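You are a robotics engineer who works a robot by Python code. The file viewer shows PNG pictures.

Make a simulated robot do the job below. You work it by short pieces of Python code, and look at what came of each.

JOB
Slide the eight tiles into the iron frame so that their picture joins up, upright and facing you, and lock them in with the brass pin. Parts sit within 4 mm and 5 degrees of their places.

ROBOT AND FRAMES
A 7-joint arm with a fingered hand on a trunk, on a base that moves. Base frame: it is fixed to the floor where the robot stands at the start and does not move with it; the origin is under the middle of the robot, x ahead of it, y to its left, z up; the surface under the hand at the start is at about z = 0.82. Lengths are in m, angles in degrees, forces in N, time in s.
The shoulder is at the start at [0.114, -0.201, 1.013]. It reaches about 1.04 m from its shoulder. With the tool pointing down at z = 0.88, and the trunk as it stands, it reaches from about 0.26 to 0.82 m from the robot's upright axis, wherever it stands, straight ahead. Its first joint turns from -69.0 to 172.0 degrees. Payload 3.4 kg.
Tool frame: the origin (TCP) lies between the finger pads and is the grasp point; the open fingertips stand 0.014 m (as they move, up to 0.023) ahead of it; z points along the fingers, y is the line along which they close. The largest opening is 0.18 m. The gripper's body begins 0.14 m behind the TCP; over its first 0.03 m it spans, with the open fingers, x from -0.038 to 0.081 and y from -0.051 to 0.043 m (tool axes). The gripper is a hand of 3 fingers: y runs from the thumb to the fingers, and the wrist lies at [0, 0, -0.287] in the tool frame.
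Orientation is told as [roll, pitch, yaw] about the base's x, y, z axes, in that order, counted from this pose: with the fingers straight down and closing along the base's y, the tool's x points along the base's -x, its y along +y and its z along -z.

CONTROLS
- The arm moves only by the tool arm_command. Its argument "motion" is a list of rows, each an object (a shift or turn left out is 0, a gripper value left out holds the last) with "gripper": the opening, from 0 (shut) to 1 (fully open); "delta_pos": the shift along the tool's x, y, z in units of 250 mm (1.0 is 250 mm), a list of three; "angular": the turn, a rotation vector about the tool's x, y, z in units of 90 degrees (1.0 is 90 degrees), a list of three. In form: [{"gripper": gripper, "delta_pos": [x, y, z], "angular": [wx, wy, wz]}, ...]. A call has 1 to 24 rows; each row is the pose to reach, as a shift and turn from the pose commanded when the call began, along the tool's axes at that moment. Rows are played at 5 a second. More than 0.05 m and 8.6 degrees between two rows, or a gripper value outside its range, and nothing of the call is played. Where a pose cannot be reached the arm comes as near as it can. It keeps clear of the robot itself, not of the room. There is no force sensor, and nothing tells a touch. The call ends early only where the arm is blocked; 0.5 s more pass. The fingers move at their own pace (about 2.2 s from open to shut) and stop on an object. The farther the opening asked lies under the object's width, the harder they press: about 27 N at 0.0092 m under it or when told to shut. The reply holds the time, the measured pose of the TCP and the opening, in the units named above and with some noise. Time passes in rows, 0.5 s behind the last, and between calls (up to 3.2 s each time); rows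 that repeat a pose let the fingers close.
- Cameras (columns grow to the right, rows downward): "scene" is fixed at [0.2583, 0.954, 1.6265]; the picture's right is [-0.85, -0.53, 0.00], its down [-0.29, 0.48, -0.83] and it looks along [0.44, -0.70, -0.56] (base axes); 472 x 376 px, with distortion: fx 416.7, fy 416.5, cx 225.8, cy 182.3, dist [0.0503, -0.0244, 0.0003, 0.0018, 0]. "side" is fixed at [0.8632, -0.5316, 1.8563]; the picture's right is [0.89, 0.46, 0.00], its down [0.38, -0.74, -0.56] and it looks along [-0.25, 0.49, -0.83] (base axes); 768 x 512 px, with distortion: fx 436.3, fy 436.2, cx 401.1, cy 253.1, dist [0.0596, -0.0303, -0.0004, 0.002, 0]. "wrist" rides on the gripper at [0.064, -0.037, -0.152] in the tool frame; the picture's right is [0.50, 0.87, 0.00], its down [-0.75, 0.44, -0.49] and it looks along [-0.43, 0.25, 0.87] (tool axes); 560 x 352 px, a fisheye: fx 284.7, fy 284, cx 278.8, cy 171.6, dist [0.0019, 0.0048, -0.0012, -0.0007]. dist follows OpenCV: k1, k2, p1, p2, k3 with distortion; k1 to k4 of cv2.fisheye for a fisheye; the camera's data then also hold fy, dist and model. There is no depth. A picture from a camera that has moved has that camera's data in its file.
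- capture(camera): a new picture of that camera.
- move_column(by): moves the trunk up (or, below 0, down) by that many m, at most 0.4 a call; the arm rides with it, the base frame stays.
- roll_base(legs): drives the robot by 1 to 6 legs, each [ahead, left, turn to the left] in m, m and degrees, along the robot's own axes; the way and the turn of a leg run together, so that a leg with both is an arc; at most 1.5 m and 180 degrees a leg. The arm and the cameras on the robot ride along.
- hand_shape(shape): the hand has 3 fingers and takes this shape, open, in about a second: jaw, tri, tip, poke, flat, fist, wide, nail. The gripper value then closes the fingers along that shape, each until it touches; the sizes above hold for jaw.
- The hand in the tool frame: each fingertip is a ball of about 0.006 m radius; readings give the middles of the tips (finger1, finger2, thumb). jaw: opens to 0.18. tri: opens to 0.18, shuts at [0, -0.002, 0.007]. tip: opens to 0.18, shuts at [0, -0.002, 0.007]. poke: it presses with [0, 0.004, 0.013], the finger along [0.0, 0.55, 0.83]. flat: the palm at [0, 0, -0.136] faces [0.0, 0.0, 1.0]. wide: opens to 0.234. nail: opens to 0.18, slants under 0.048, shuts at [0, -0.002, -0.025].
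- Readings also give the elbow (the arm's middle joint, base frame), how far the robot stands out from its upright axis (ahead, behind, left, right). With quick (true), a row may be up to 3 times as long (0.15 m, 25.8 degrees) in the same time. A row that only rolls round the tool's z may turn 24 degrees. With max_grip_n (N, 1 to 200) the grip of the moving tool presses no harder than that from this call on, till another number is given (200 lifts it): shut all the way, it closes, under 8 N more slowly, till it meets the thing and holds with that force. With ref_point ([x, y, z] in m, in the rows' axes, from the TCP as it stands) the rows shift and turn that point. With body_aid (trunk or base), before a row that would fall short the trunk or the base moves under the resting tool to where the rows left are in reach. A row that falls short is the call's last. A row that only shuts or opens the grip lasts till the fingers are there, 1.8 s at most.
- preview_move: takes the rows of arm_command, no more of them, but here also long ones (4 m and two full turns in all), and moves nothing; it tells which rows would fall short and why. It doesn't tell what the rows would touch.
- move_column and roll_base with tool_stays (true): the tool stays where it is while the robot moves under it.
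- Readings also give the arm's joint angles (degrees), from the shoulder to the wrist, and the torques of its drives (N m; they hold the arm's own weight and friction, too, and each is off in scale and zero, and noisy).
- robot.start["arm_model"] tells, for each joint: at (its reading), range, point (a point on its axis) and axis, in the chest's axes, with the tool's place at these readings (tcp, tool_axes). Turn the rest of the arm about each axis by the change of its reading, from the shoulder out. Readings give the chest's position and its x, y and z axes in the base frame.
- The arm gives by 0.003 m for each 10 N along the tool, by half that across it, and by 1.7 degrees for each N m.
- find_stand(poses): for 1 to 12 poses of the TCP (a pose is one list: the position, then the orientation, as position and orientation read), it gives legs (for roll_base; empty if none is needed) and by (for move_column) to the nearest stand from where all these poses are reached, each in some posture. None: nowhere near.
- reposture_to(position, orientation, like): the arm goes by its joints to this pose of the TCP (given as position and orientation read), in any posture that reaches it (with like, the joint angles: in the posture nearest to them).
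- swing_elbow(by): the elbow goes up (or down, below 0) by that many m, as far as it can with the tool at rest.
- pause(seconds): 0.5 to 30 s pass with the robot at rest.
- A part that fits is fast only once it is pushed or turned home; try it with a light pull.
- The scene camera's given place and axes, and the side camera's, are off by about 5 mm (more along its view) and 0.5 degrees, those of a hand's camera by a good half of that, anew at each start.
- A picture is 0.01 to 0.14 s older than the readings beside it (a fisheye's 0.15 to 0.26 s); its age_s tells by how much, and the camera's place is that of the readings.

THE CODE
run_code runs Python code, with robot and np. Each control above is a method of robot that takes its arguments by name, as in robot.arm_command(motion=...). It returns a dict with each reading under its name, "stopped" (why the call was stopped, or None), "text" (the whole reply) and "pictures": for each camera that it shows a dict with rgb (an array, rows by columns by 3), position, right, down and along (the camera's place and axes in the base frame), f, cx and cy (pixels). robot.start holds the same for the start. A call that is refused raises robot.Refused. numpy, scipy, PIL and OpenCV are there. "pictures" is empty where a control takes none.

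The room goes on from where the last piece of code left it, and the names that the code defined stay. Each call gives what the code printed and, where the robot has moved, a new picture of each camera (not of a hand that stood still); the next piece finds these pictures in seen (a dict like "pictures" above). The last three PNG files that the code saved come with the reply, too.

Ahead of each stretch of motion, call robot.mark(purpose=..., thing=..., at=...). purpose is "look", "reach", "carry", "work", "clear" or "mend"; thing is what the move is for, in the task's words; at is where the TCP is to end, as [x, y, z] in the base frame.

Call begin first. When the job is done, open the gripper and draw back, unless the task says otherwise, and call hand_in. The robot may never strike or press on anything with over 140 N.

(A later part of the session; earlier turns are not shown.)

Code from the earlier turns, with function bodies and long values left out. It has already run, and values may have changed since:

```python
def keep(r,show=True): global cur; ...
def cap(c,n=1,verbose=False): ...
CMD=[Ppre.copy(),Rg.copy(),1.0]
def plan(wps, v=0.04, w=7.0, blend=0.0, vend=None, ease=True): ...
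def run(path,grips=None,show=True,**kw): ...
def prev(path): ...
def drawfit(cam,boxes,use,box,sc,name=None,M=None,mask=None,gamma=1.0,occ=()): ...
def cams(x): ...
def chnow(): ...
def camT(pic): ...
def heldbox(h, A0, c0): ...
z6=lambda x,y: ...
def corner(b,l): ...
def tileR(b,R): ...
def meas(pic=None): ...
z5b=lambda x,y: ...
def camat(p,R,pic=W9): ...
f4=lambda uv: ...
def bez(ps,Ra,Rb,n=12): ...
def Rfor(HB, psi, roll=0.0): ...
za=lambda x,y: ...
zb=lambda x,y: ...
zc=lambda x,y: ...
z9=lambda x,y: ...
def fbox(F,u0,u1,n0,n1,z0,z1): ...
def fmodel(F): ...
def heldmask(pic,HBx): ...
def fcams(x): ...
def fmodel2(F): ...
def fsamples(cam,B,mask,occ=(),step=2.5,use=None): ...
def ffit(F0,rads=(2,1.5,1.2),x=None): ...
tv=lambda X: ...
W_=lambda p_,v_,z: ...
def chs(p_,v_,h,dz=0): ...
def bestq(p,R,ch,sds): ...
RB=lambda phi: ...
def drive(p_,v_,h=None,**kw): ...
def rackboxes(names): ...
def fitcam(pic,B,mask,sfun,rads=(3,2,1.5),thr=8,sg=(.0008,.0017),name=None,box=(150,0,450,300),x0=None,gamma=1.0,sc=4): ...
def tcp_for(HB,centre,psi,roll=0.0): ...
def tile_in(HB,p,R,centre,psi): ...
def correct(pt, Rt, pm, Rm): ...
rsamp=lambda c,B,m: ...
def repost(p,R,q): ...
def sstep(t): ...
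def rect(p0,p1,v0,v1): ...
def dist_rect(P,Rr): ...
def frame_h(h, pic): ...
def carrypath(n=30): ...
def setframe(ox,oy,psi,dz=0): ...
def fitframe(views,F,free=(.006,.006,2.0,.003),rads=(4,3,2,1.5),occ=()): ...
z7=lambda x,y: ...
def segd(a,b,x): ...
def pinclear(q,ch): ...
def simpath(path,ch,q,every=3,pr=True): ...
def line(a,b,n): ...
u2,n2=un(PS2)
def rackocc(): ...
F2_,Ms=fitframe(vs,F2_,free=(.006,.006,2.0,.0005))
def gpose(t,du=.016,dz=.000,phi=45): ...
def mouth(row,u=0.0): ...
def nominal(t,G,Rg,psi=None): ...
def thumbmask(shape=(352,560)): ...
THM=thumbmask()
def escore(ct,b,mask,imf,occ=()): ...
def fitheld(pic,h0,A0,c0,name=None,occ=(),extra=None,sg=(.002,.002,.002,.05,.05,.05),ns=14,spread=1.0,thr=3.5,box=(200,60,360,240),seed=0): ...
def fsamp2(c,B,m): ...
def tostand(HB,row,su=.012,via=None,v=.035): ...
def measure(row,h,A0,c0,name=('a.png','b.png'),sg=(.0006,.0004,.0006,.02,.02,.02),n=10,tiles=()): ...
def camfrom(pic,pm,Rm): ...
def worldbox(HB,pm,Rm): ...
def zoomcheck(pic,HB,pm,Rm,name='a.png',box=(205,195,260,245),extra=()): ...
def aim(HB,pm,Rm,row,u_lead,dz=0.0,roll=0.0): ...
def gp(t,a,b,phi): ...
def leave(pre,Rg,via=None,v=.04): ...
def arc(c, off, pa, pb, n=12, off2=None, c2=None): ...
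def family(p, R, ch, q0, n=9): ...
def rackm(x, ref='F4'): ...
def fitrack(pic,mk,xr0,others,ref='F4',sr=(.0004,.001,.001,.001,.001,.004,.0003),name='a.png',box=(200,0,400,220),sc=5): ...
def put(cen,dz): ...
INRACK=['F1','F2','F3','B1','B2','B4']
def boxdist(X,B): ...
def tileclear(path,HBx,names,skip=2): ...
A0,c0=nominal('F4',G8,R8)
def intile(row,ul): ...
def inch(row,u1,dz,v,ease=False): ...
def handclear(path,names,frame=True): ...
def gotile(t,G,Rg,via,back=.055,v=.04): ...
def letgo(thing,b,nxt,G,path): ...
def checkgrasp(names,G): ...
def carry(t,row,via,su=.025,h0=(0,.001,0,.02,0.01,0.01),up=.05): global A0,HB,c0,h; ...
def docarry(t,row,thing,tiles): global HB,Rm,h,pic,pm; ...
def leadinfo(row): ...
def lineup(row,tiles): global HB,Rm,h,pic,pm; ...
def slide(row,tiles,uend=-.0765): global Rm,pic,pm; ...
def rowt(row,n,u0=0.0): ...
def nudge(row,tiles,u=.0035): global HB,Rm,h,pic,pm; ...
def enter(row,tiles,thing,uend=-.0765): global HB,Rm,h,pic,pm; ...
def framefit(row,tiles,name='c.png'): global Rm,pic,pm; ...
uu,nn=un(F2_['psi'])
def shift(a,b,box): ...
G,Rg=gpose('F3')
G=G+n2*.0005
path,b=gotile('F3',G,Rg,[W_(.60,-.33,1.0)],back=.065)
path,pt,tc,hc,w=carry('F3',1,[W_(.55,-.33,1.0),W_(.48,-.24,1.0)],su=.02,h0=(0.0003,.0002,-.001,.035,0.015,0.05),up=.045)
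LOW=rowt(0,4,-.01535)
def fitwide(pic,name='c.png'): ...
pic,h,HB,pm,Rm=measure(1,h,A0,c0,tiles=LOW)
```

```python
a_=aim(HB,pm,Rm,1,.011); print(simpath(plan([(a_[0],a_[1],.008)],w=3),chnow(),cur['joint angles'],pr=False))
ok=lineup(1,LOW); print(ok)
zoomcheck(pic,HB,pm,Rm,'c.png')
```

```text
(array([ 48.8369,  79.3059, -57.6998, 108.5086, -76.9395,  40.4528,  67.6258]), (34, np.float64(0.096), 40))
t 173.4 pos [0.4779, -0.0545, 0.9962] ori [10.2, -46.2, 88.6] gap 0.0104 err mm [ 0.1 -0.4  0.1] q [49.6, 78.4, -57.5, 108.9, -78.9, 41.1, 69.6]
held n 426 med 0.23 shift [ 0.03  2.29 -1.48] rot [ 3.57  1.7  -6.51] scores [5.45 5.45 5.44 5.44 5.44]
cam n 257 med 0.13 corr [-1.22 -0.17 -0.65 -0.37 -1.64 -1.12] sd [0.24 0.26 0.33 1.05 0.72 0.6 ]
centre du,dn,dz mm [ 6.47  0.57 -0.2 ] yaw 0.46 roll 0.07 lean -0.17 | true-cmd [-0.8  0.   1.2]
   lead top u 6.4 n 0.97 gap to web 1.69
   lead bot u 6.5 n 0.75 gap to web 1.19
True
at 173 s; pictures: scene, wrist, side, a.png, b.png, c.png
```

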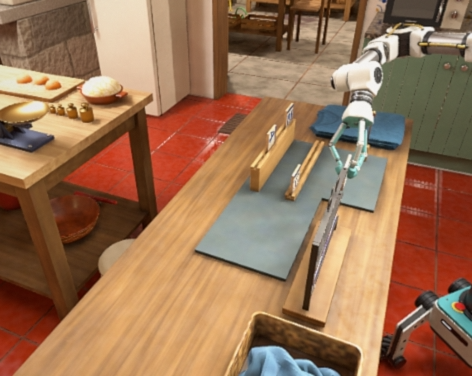

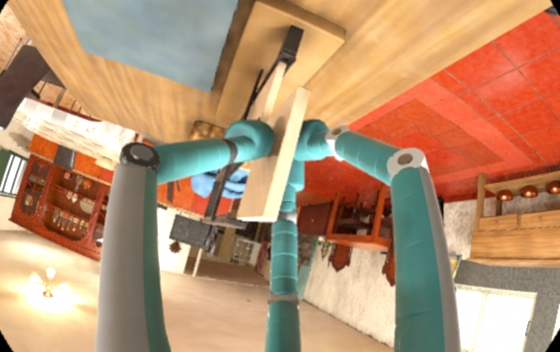

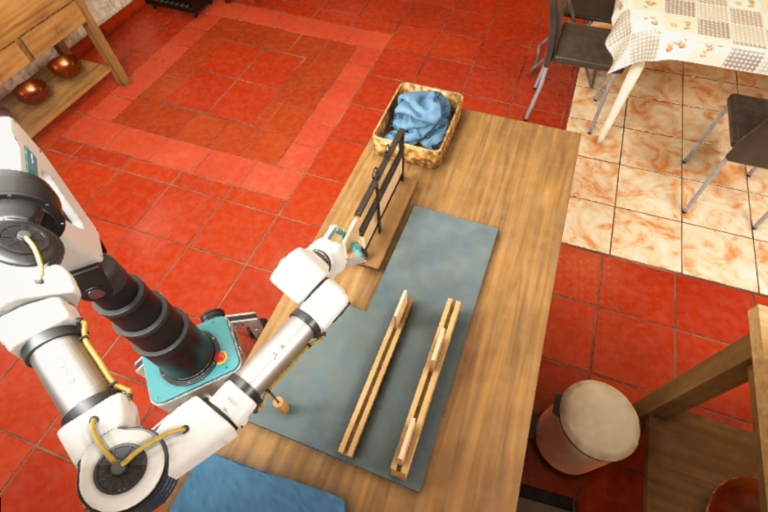

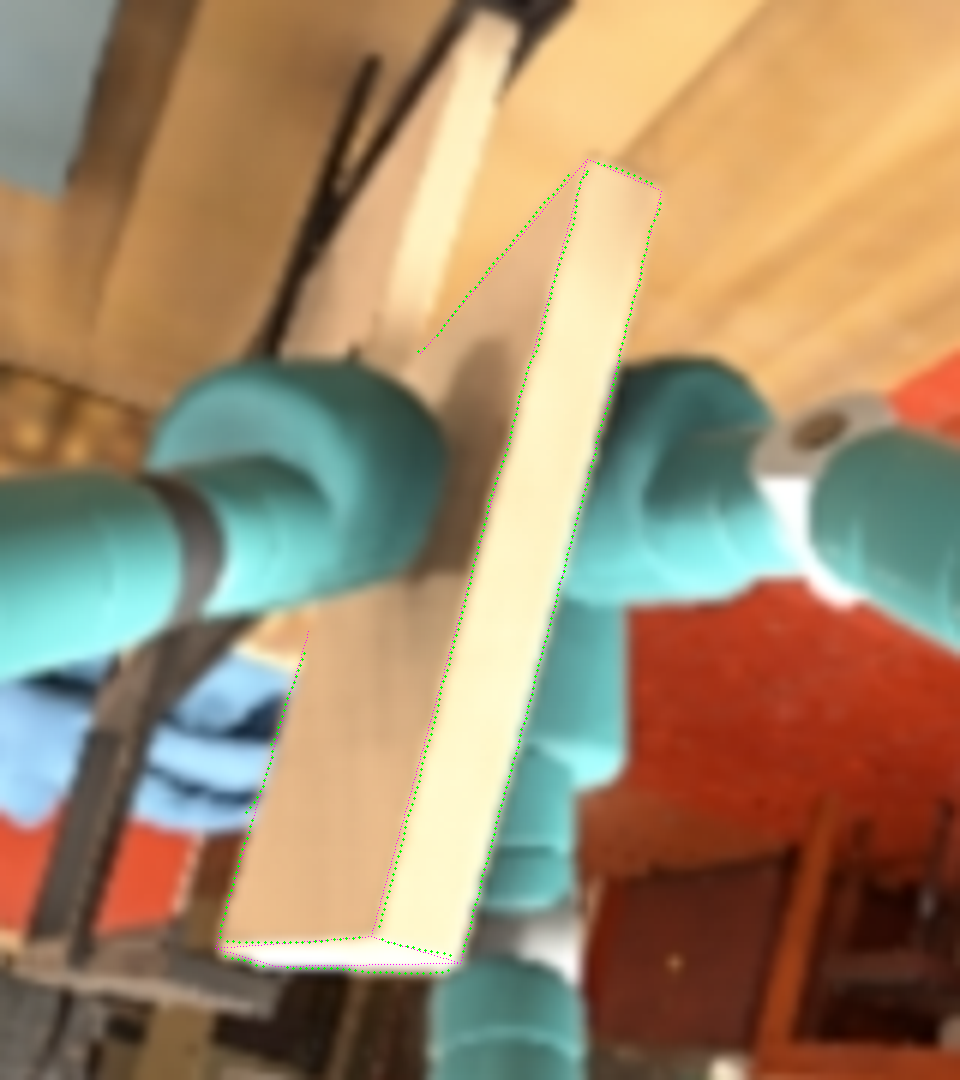

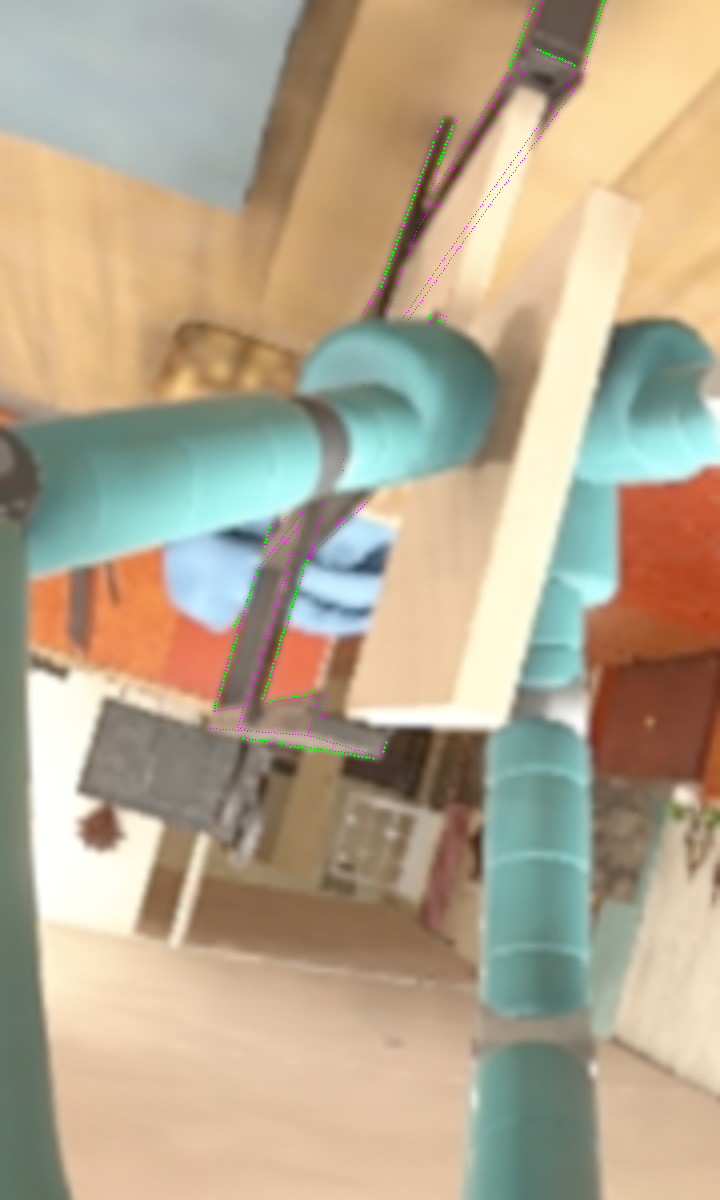

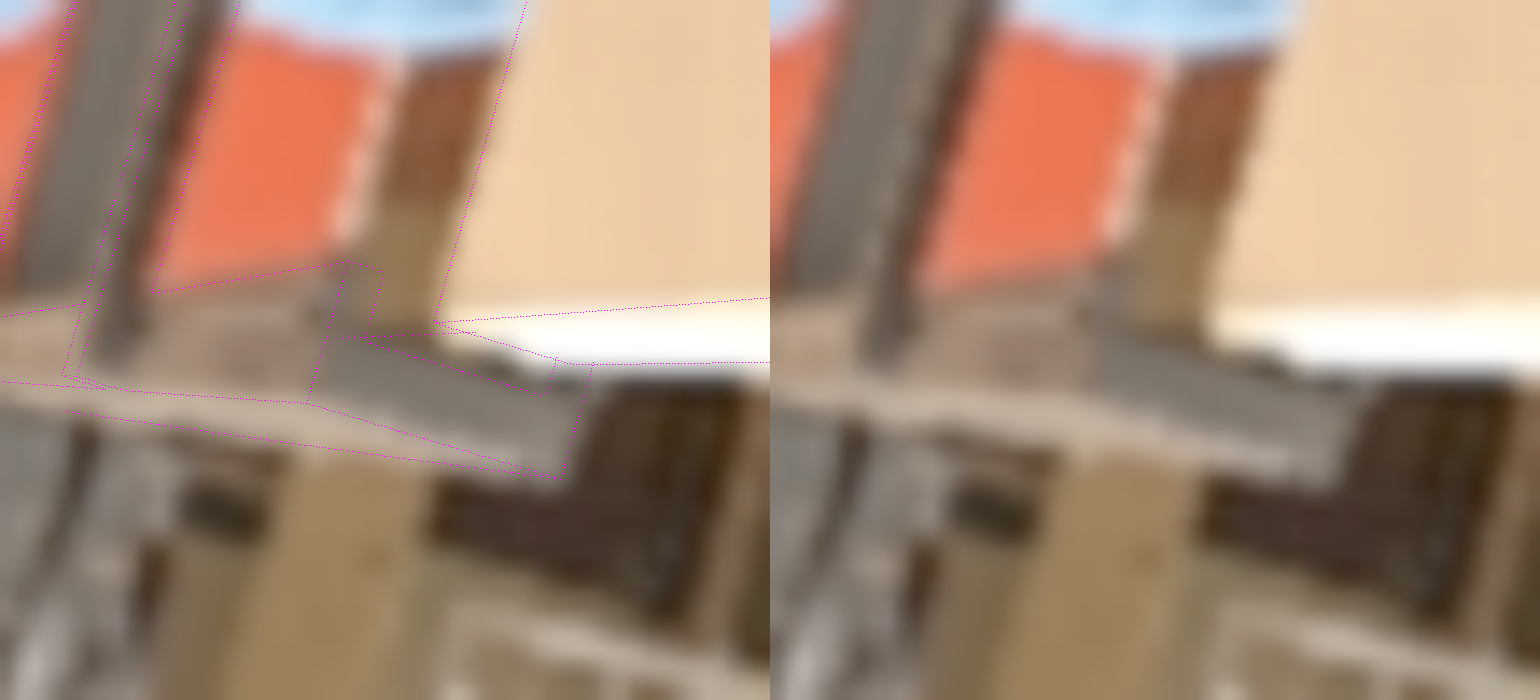

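```python
ok=enter(1,LOW,"slide tile ('A', left) into the upper channel"); print(ok)
if ok: slide(1,LOW)
```

```text
t 174.5 pos [0.4774, -0.0398, 0.9976] ori [10.4, -46.0, 88.0] gap 0.0104 err mm [ 1.  -0.2  1.6] q [50.9, 76.0, -57.6, 107.7, -81.3, 42.4, 72.3]
held n 422 med 0.27 shift [ 0.09  2.32 -1.45] rot [ 3.95  1.72 -6.71] scores [5.56 5.56 5.56 5.56 5.56]
cam n 281 med 0.16 corr [-1.32 -1.49 -0.54 -0.63 -1.73 -1.28] sd [0.23 0.26 0.34 1.13 0.71 0.57]
centre du,dn,dz mm [-6.37 -0.65 -0.19] yaw -0.20 roll 0.23 lean -0.51 | true-cmd [ 0.1 -1.5  1.4]
   lead top u -6.5 n -0.45 gap to web 1.78
   lead bot u -6.2 n -1.10 gap to web 1.11
dh [0.06 0.03 0.03] [ 0.38  0.02 -0.2 ]
True
t 176.9 pos [0.4665, 0.0306, 0.9963] ori [10.9, -46.4, 87.6] gap 0.0104 err mm [-0.3  0.8  0.5] q [56.1, 64.6, -58.5, 101.3, -88.8, 46.5, 78.6]
cam n 352 med 0.16 corr [-0.63  0.4  -0.85  0.48 -1.46 -1.71] sd [0.13 0.14 0.18 0.8  0.7  0.52]
centre du,dn,dz mm [-78.47   0.23  -0.47] yaw -0.16 roll -0.35 lean 0.02 | true-cmd [-0.5  0.4  1.2]
at 177 s; pictures: scene, wrist, side, a.png, b.png, c.png
```

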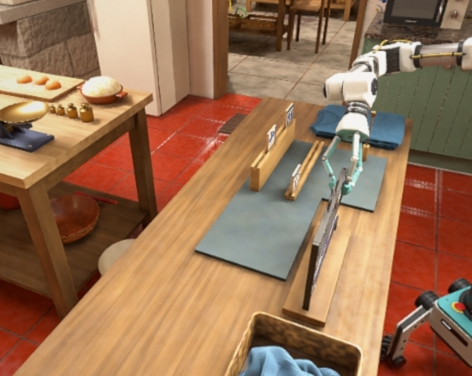

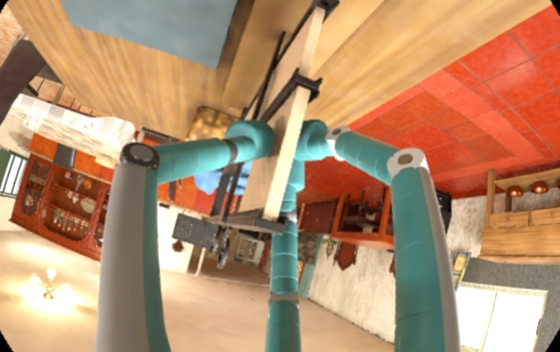

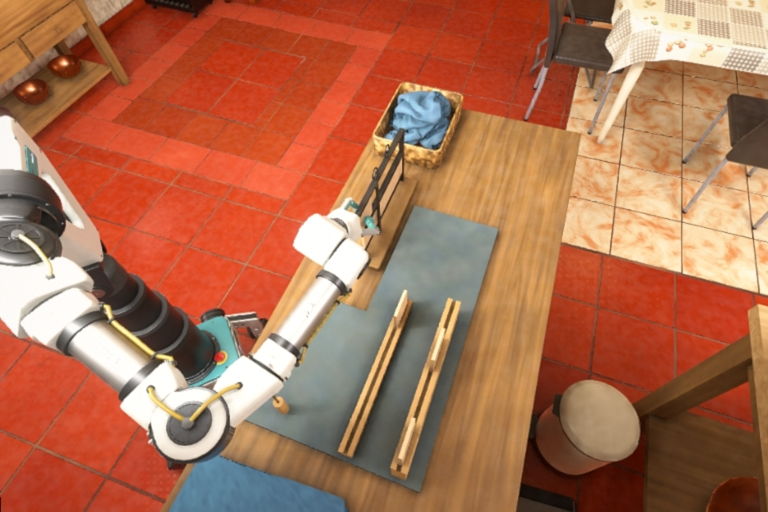

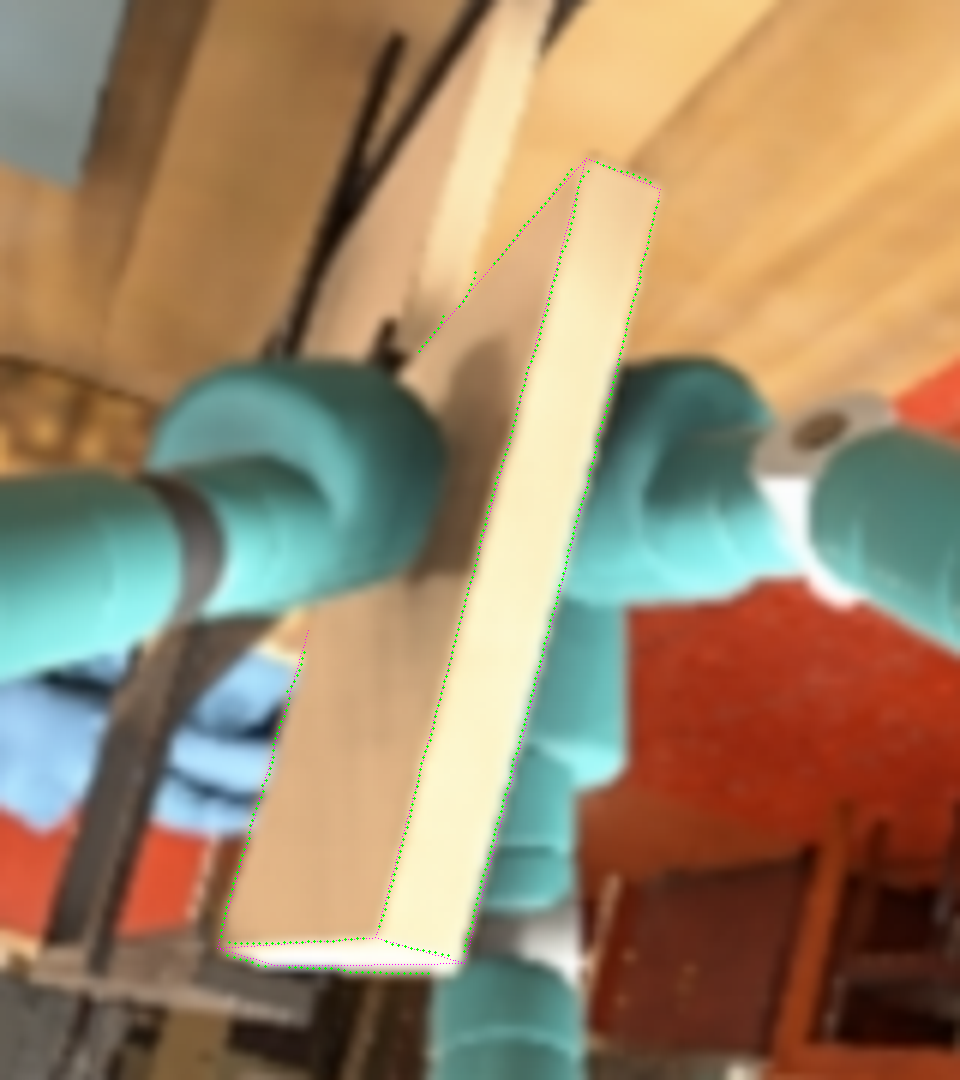

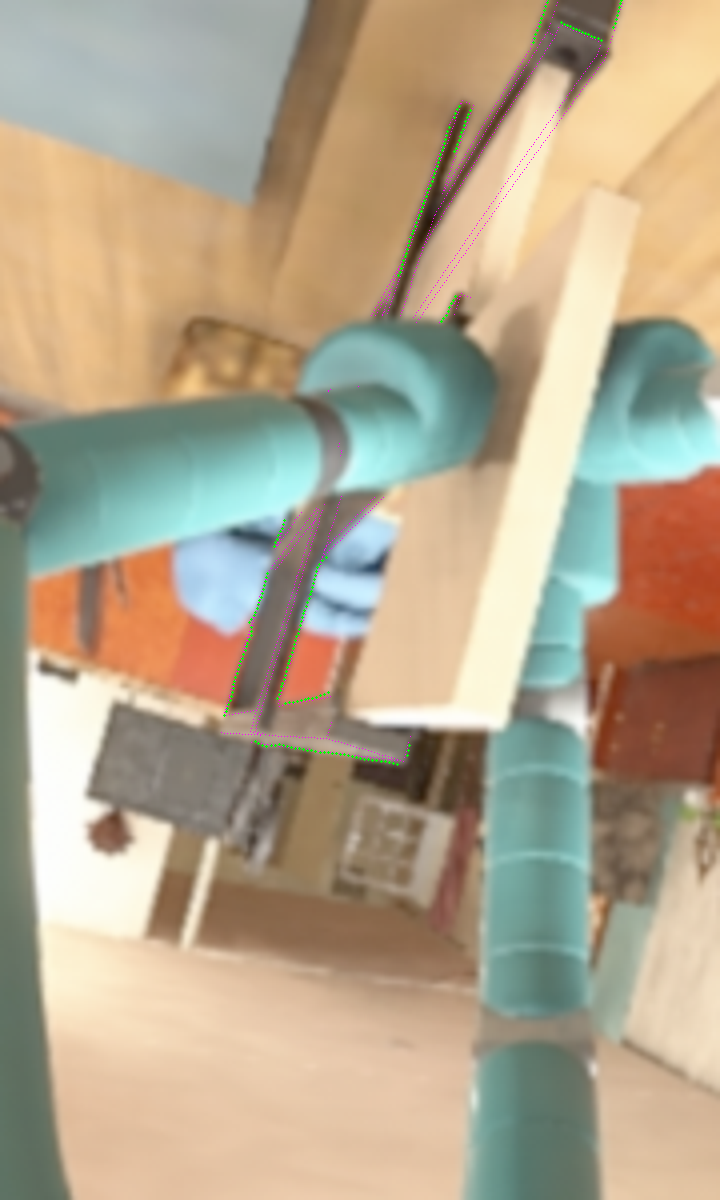

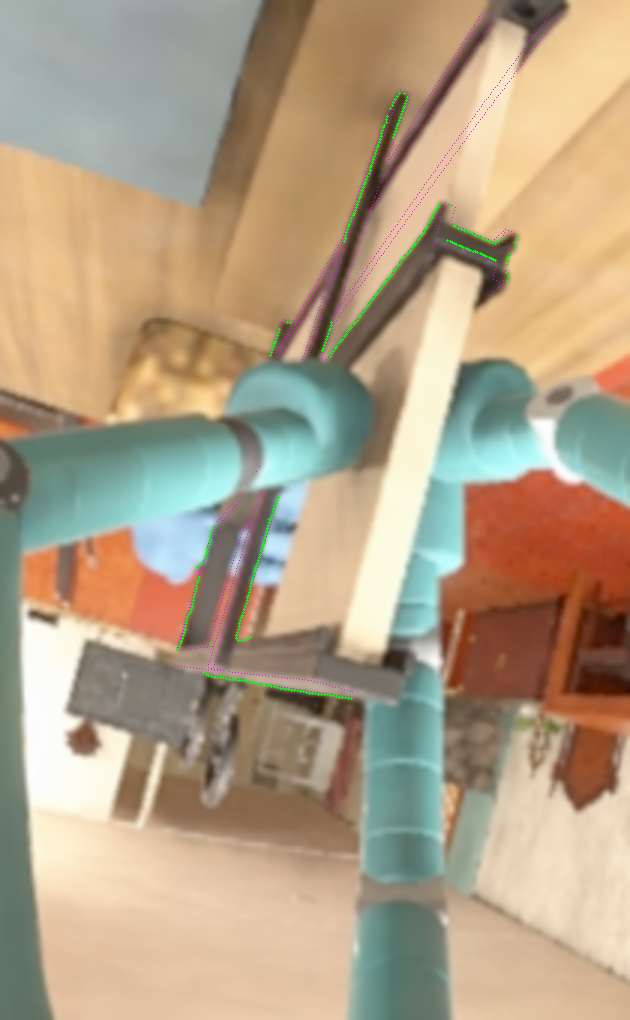

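```python
G,Rg=gpose('B4')
path,b=gotile('B4',G,Rg,[W_(.66,-.38,1.04),W_(.75,-.50,1.05)])
print(np.round([np.r_[tv(p),p[2]] for p,R in path],3)); simpath(path,chnow(),cur['joint angles'],3); prev(path)
```

```text
20 hand [ 15  15  20  43  76 109 102 103 111  95  87  68  47  30  20  10  10  10   9   6] (array([ 39.8914,  90.3175, -71.7189,  51.9176, -19.0659,  69.5018, -15.8188]), (37, np.float64(0.082), 41))
[[ 0.467 -0.037  0.996]
 [ 0.467 -0.062  0.996]
 [ 0.47  -0.088  0.999]
 [ 0.486 -0.122  1.009]
 [ 0.506 -0.155  1.015]
 [ 0.527 -0.188  1.02 ]
 [ 0.548 -0.22   1.024]
 [ 0.57  -0.253  1.027]
 [ 0.591 -0.285  1.03 ]
 [ 0.613 -0.318  1.032]
 [ 0.635 -0.35   1.033]
 [ 0.656 -0.383  1.034]
 [ 0.678 -0.416  1.033]
 [ 0.698 -0.449  1.031]
 [ 0.719 -0.482  1.025]
 [ 0.737 -0.512  1.009]
 [ 0.742 -0.51   0.984]
 [ 0.743 -0.498  0.969]
 [ 0.743 -0.488  0.958]
 [ 0.743 -0.484  0.954]]
   [ 0.467 -0.037  0.996] [ 55.  66. -58. 102. -87.  46.  77.] m42 e0.0000 pin 0.082 [ 0.52 -0.54  1.18]
   [ 0.486 -0.122  1.009] [ 48.  80. -56. 107. -74.  42.  65.] m37 e0.0000 pin 0.107 [ 0.5  -0.62  1.22]
   [ 0.548 -0.22   1.024] [ 42.  94. -57. 103. -49.  41.  37.] m41 e0.0000 pin 0.136 [ 0.47 -0.68  1.28]
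   [ 0.613 -0.318  1.032] [ 42. 101. -64.  93. -31.  49.  15.] m46 e0.0000 pin 0.142 [ 0.45 -0.71  1.31]
   [ 0.678 -0.416  1.033] [ 43. 101. -67.  76. -24.  62.   1.] m46 e0.0000 pin 0.195 [ 0.45 -0.71  1.31]
   [ 0.737 -0.512  1.009] [ 42.  94. -69.  50. -22.  77. -12.] m38 e0.0000 pin 0.267 [ 0.47 -0.69  1.27]
   [ 0.743 -0.488  0.958] [ 40.  91. -72.  52. -19.  70. -16.] m45 e0.0000 pin 0.250 [ 0.48 -0.68  1.25]
   [ 0.743 -0.484  0.954] [ 40.  90. -72.  52. -19.  70. -16.] m45 e0.0000 pin 0.247 [ 0.48 -0.67  1.25]
preview: every row is in reach
fingertips at the last pose, as now bent (base frame): [[0.791, -0.393, 0.946], [0.791, -0.387, 0.95], [0.805, -0.387, 0.95]]
at 177 s; pictures: scene, wrist, side
```

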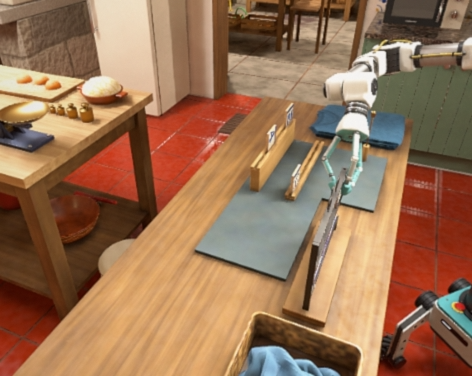

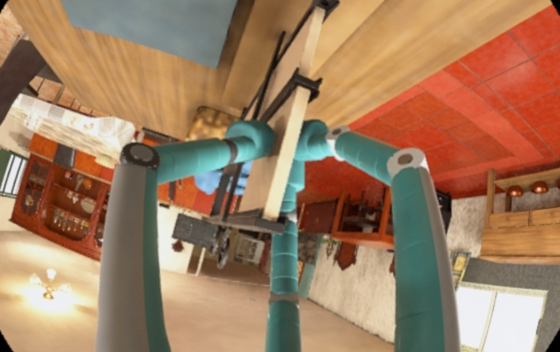

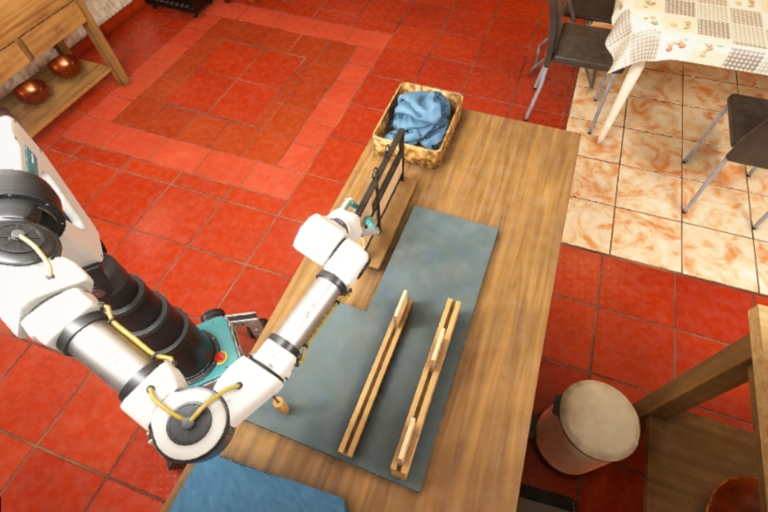

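```python
r=letgo("tile ('A', left) in the frame",b,"tile ('DE')",G,path)
pB4=checkgrasp(['B4','B2'],gpose('B4')[0])
path,pt,tc,hc,w=carry('B4',1,[W_(.62,-.40,1.03),W_(.49,-.26,1.01)],su=.022,h0=(0.0003,.0005,-.001,.035,0.015,0.0),up=.045)
```

```text
t 183.0 pos [0.7953, -0.3931, 0.953] ori [0.0, -45.0, 96.9] gap 0.0351 err mm [ 0.3 -1.2 -0.5] q [41.7, 91.5, -73.1, 53.9, -19.4, 68.6, -15.2]
cam n 165 med 0.25 corr [ 0.31  0.47 -0.47 -0.75  0.84  2.75] sd [0.31 0.61 0.31 1.45 1.4  0.72]
true-G (u,n,z) [ 1.1 -0.7 -2.1] [-0.21  0.18 -0.06]
17 tile [ -5   2  21  40  62  86 111 108  95  94 105 122 104  69  41  26  20] hand [  8  14  35  61  72  88 106 115 127 122 115 118 127  98  73  60  55] [ 32.  77. -37. 110. -84.  46.  67.] (30, np.float64(0.09), 31)
at 183 s; pictures: scene, wrist, side, a.png
```

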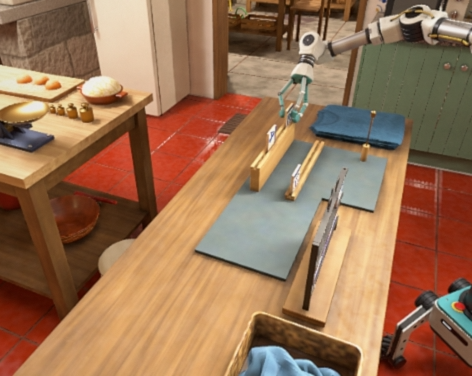

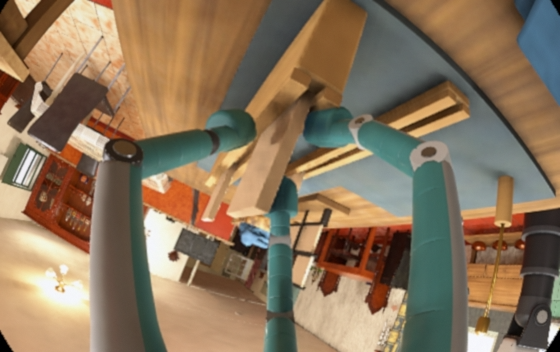

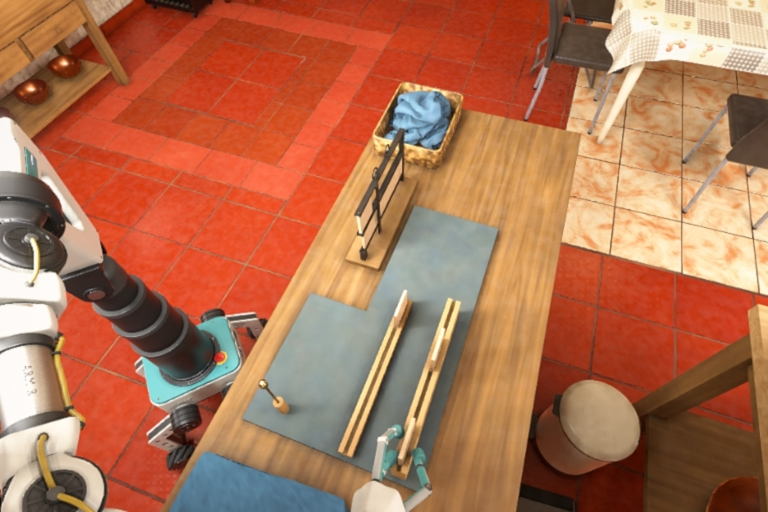

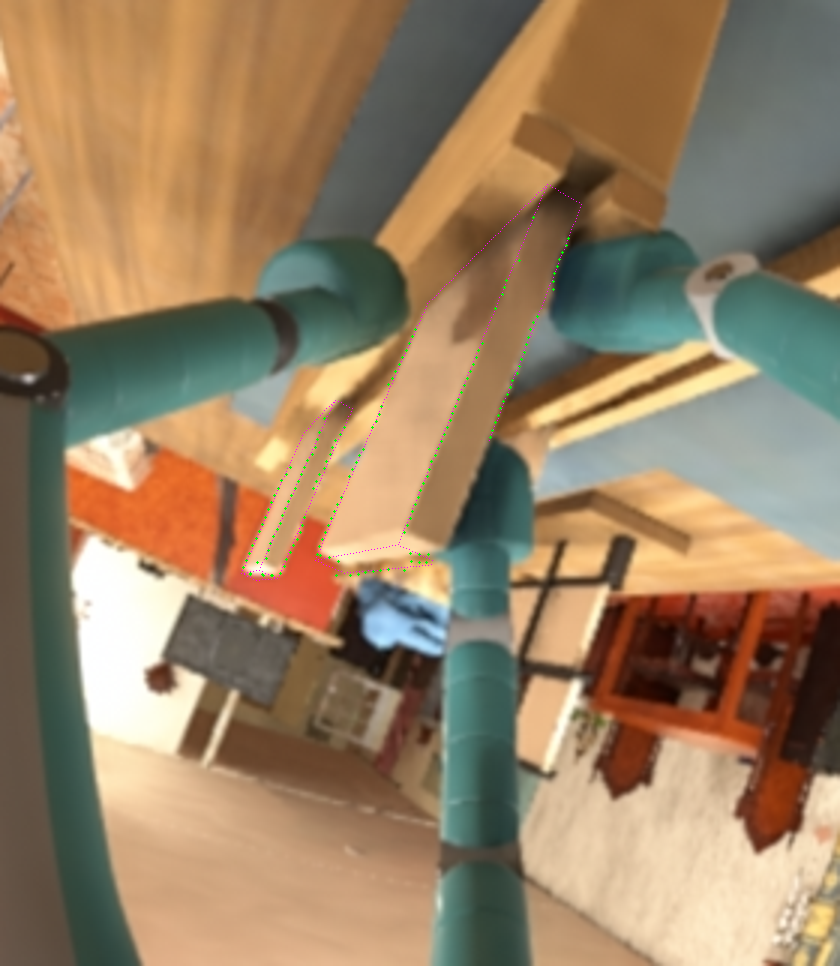

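```python
def docarry(t,row,thing,tiles):
    global pic,h,HB,pm,Rm
    run([(CMD[0].copy(),CMD[1].copy())],0.0,show=False)
    robot.mark(purpose='carry',thing=thing,at=[float(x) for x in pt])
    r=run(path,0.0)
    if t in INRACK: INRACK.remove(t)
    pic=cap('wrist',10); h,HB=fitwide(pic)
    pic,h,HB,pm,Rm=measure(row,h,A0,c0,tiles=tiles,name=('c.png','b.png'))
pD_pin=cap('side',12); pS_pin=cap('scene',12); pB4=cap('wrist',14)
docarry('B4',1,"tile ('DE') to the upper channel",LOW+rowt(1,1,-.005))
```

```text
t 190.0 pos [0.4782, -0.0706, 0.9991] ori [2.0, -45.9, 97.3] gap 0.0104 err mm [-0.6 -0.8  2. ] q [36.5, 79.3, -42.2, 111.7, -83.5, 43.9, 67.3]
held n 427 med 0.21 shift [-0.44  1.74 -0.43] rot [1.67 0.96 0.57] scores [5.37 5.37 5.36 5.36 3.12]
held n 426 med 0.21 shift [-0.44  1.74 -0.44] rot [1.66 0.96 0.58] scores [5.41 5.41 5.41 5.41 5.41]
held n 426 med 0.21 shift [-2.06 -0.89 -0.73] rot [ 4.53 -0.89  4.34] scores [5.15 5.15 5.15 5.13 4.66]
held n 432 med 0.22 shift [-0.45  1.72 -0.41] rot [1.81 0.99 0.54] scores [5.47 5.47 5.47 5.47 5.47]
cam n 246 med 0.16 corr [-1.41 -0.45 -0.13 -0.92 -1.17 -1.48] sd [0.28 0.32 0.41 1.3  0.78 0.67]
centre du,dn,dz mm [20.93  2.59  1.28] yaw -0.45 roll 0.18 lean 0.42 | true-cmd [-1.4 -0.   2.1]
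   lead top u 20.8 n 2.03 gap to web 0.27
   lead bot u 21.1 n 2.57 gap to web 2.61
at 190 s; pictures: scene, wrist, side, c.png, b.png
```

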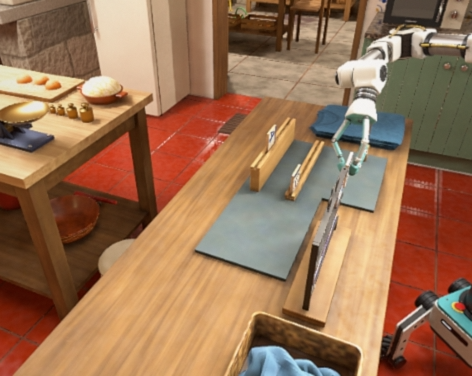

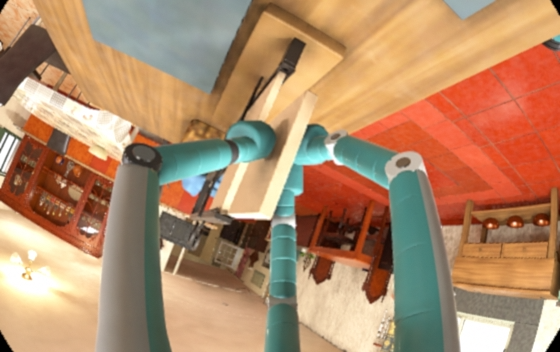

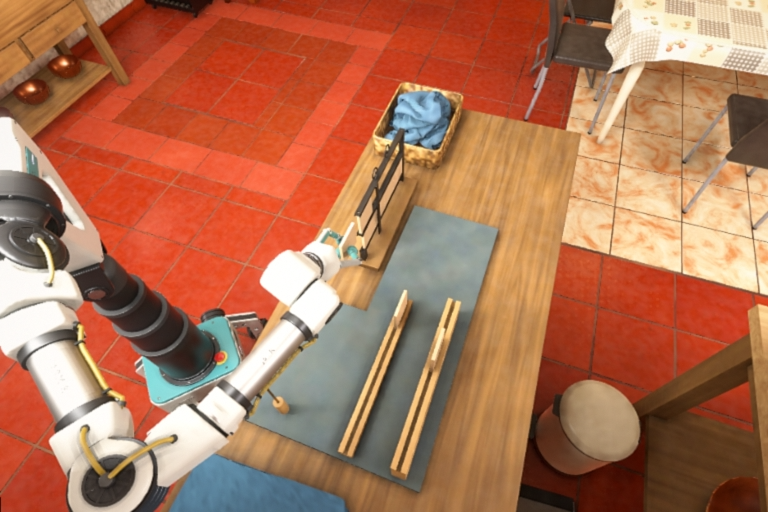

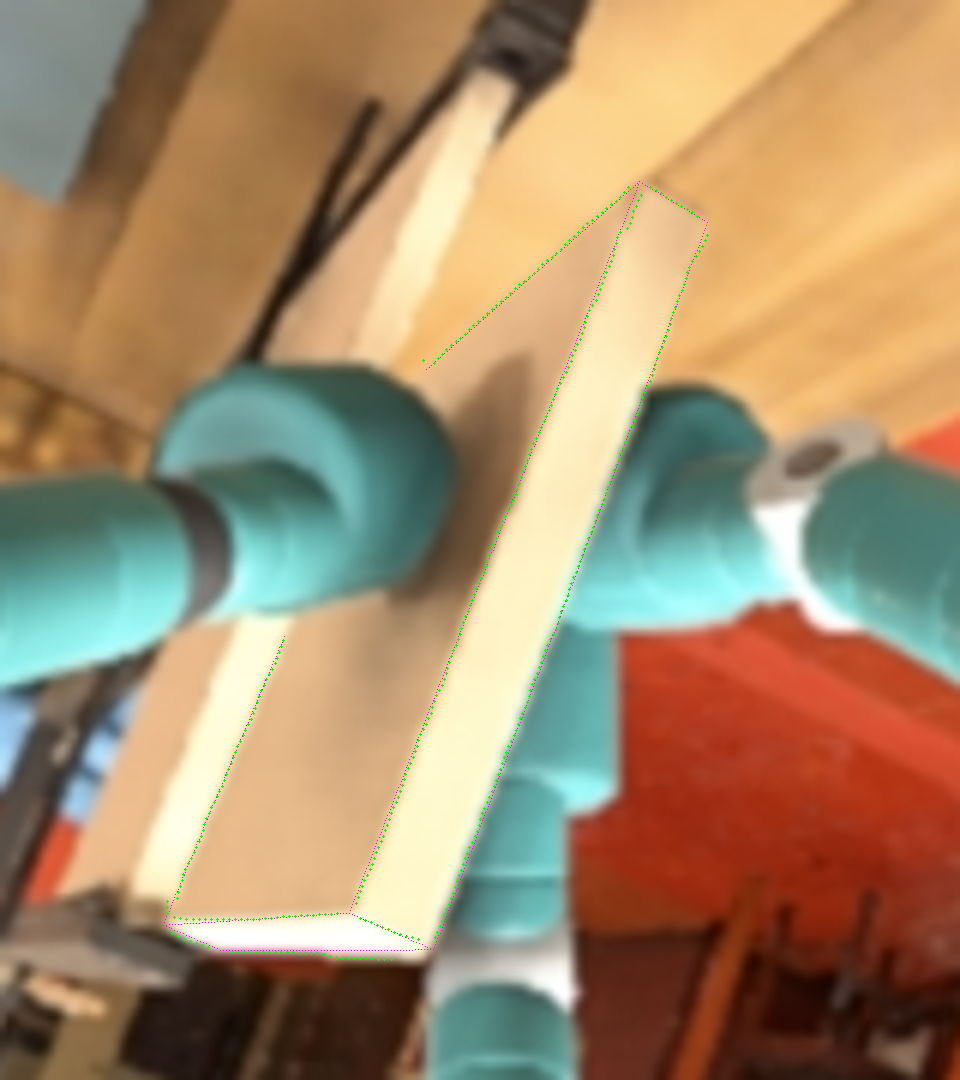

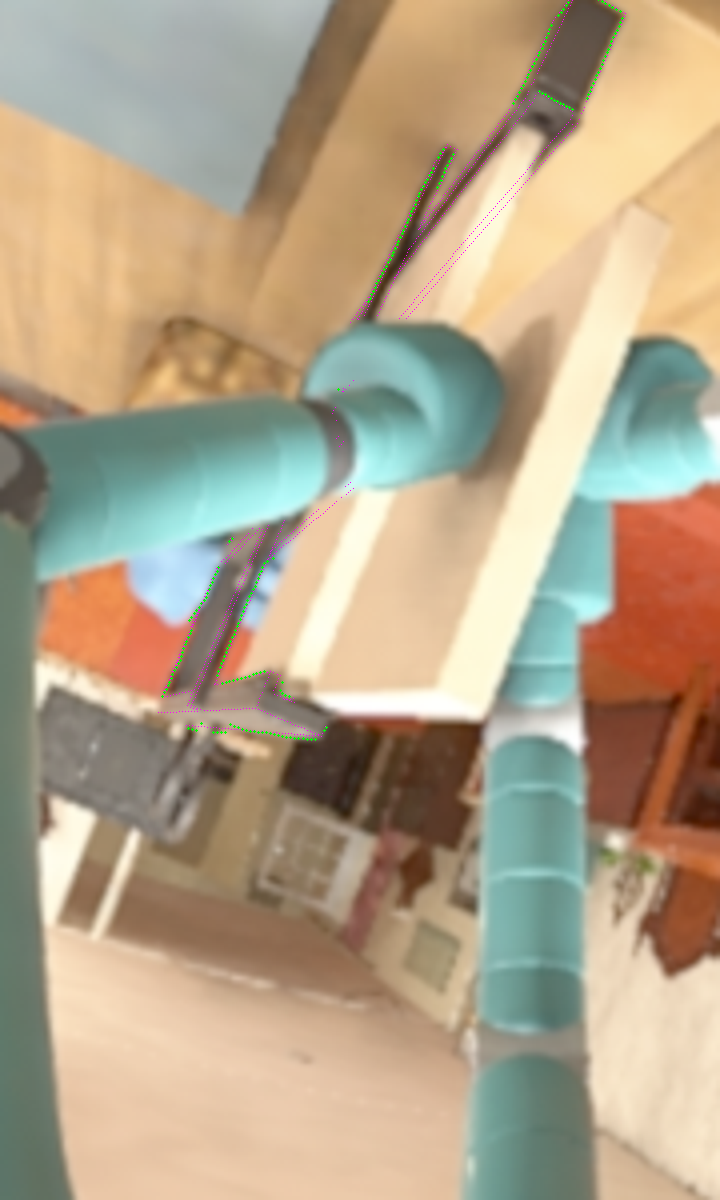

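```python
def insert(row,n,thing,uend=-.0765,u0=-.004):
    base=LOW if row else []
    ok=lineup(row,base+rowt(row,n,u0)); print('lineup',ok)
    if not ok:
        u_,n_,g_=leadinfo(row)
        if np.abs(n_).max()<1.7 and g_.min()>0.2: ok=True
        elif u_.min()>4.5: ok=nudge(row,base+rowt(row,n,u0),u=.003); print('nudge',ok)
    if ok:
        ok=enter(row,base+rowt(row,n,-.008),thing,uend); print('enter',ok)
        if ok: slide(row,base+rowt(row,n,uend),uend)
    return ok
insert(1,1,"slide tile ('DE') into the upper channel")
```

```text
t 191.3 pos [0.4784, -0.0553, 0.9963] ori [1.3, -46.0, 98.3] gap 0.0104 err mm [-1.1 -0.6  0.8] q [38.0, 76.2, -42.5, 110.1, -85.6, 45.6, 67.7]
held n 427 med 0.22 shift [-0.46  1.82 -0.27] rot [1.95 1.06 0.39] scores [5.34 5.34 5.34 5.34 5.34]
cam n 265 med 0.16 corr [-0.05  0.05 -0.17 -0.3  -0.04 -3.35] sd [0.26 0.27 0.33 1.11 0.74 0.66]
centre du,dn,dz mm [ 6.27  0.08 -2.05] yaw 0.06 roll 0.10 lean -0.17 | true-cmd [-1.3 -0.4  0.4]
   lead top u 6.2 n 0.23 gap to web 3.56
   lead bot u 6.3 n 0.01 gap to web -0.68
lineup False
t 192.2 pos [0.4789, -0.051, 0.9974] ori [1.3, -46.0, 98.2] gap 0.0104 err mm [-0.3  0.4 -0.1] q [38.7, 75.4, -42.5, 109.8, -86.2, 46.3, 68.3]
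held n 420 med 0.23 shift [-0.53  1.85 -0.15] rot [1.92 1.1  0.39] scores [5.17 5.17 5.17 5.17 5.17]
cam n 265 med 0.17 corr [-1.18  0.17 -1.02 -1.11 -1.57 -1.58] sd [0.26 0.29 0.34 1.23 0.76 0.64]
centre du,dn,dz mm [ 2.01 -0.32 -0.82] yaw 0.02 roll 0.06 lean -0.14 | true-cmd [-1.   0.5 -0.3]
   lead top u 2.0 n -0.22 gap to web 2.30
   lead bot u 2.1 n -0.40 gap to web 0.58
nudge True
t 193.3 pos [0.4777, -0.0427, 0.9994] ori [1.3, -46.0, 98.3] gap 0.0104 err mm [ 0.2 -1.2  1.4] q [40.0, 73.6, -42.6, 109.0, -87.6, 47.7, 69.3]
held n 382 med 0.26 shift [-0.59  1.59 -0.09] rot [2.19 1.38 0.68] scores [5.06 5.06 5.06 5.06 5.06]
cam n 274 med 0.17 corr [-1.33 -0.28 -0.43 -0.07 -0.75 -2.51] sd [0.26 0.29 0.35 1.26 0.75 0.63]
centre du,dn,dz mm [-6.49 -0.77  1.1 ] yaw -0.32 roll 0.37 lean -0.15 | true-cmd [-0.3 -1.   1.1]
   lead top u -6.7 n -0.88 gap to web 0.58
   lead bot u -6.3 n -1.07 gap to web 2.30
dh [-0.06 -0.26  0.07] [0.28 0.28 0.29]
enter True
t 195.6 pos [0.4681, 0.0266, 0.9959] ori [2.0, -46.5, 97.9] gap 0.0105 err mm [ 0.4 -1.3 -0.5] q [48.5, 62.0, -46.7, 102.6, -95.1, 52.7, 74.3]
cam n 448 med 0.14 corr [ 0.33 -0.96 -0.26 -0.85  0.43 -3.72] sd [0.12 0.13 0.16 0.74 0.61 0.39]
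centre du,dn,dz mm [-76.89   0.16  -1.29] yaw -0.14 roll -0.14 lean 0.34 | true-cmd [-0.4 -0.6  0.2]
at 196 s; pictures: scene, wrist, side, a.png, b.png, c.png
```

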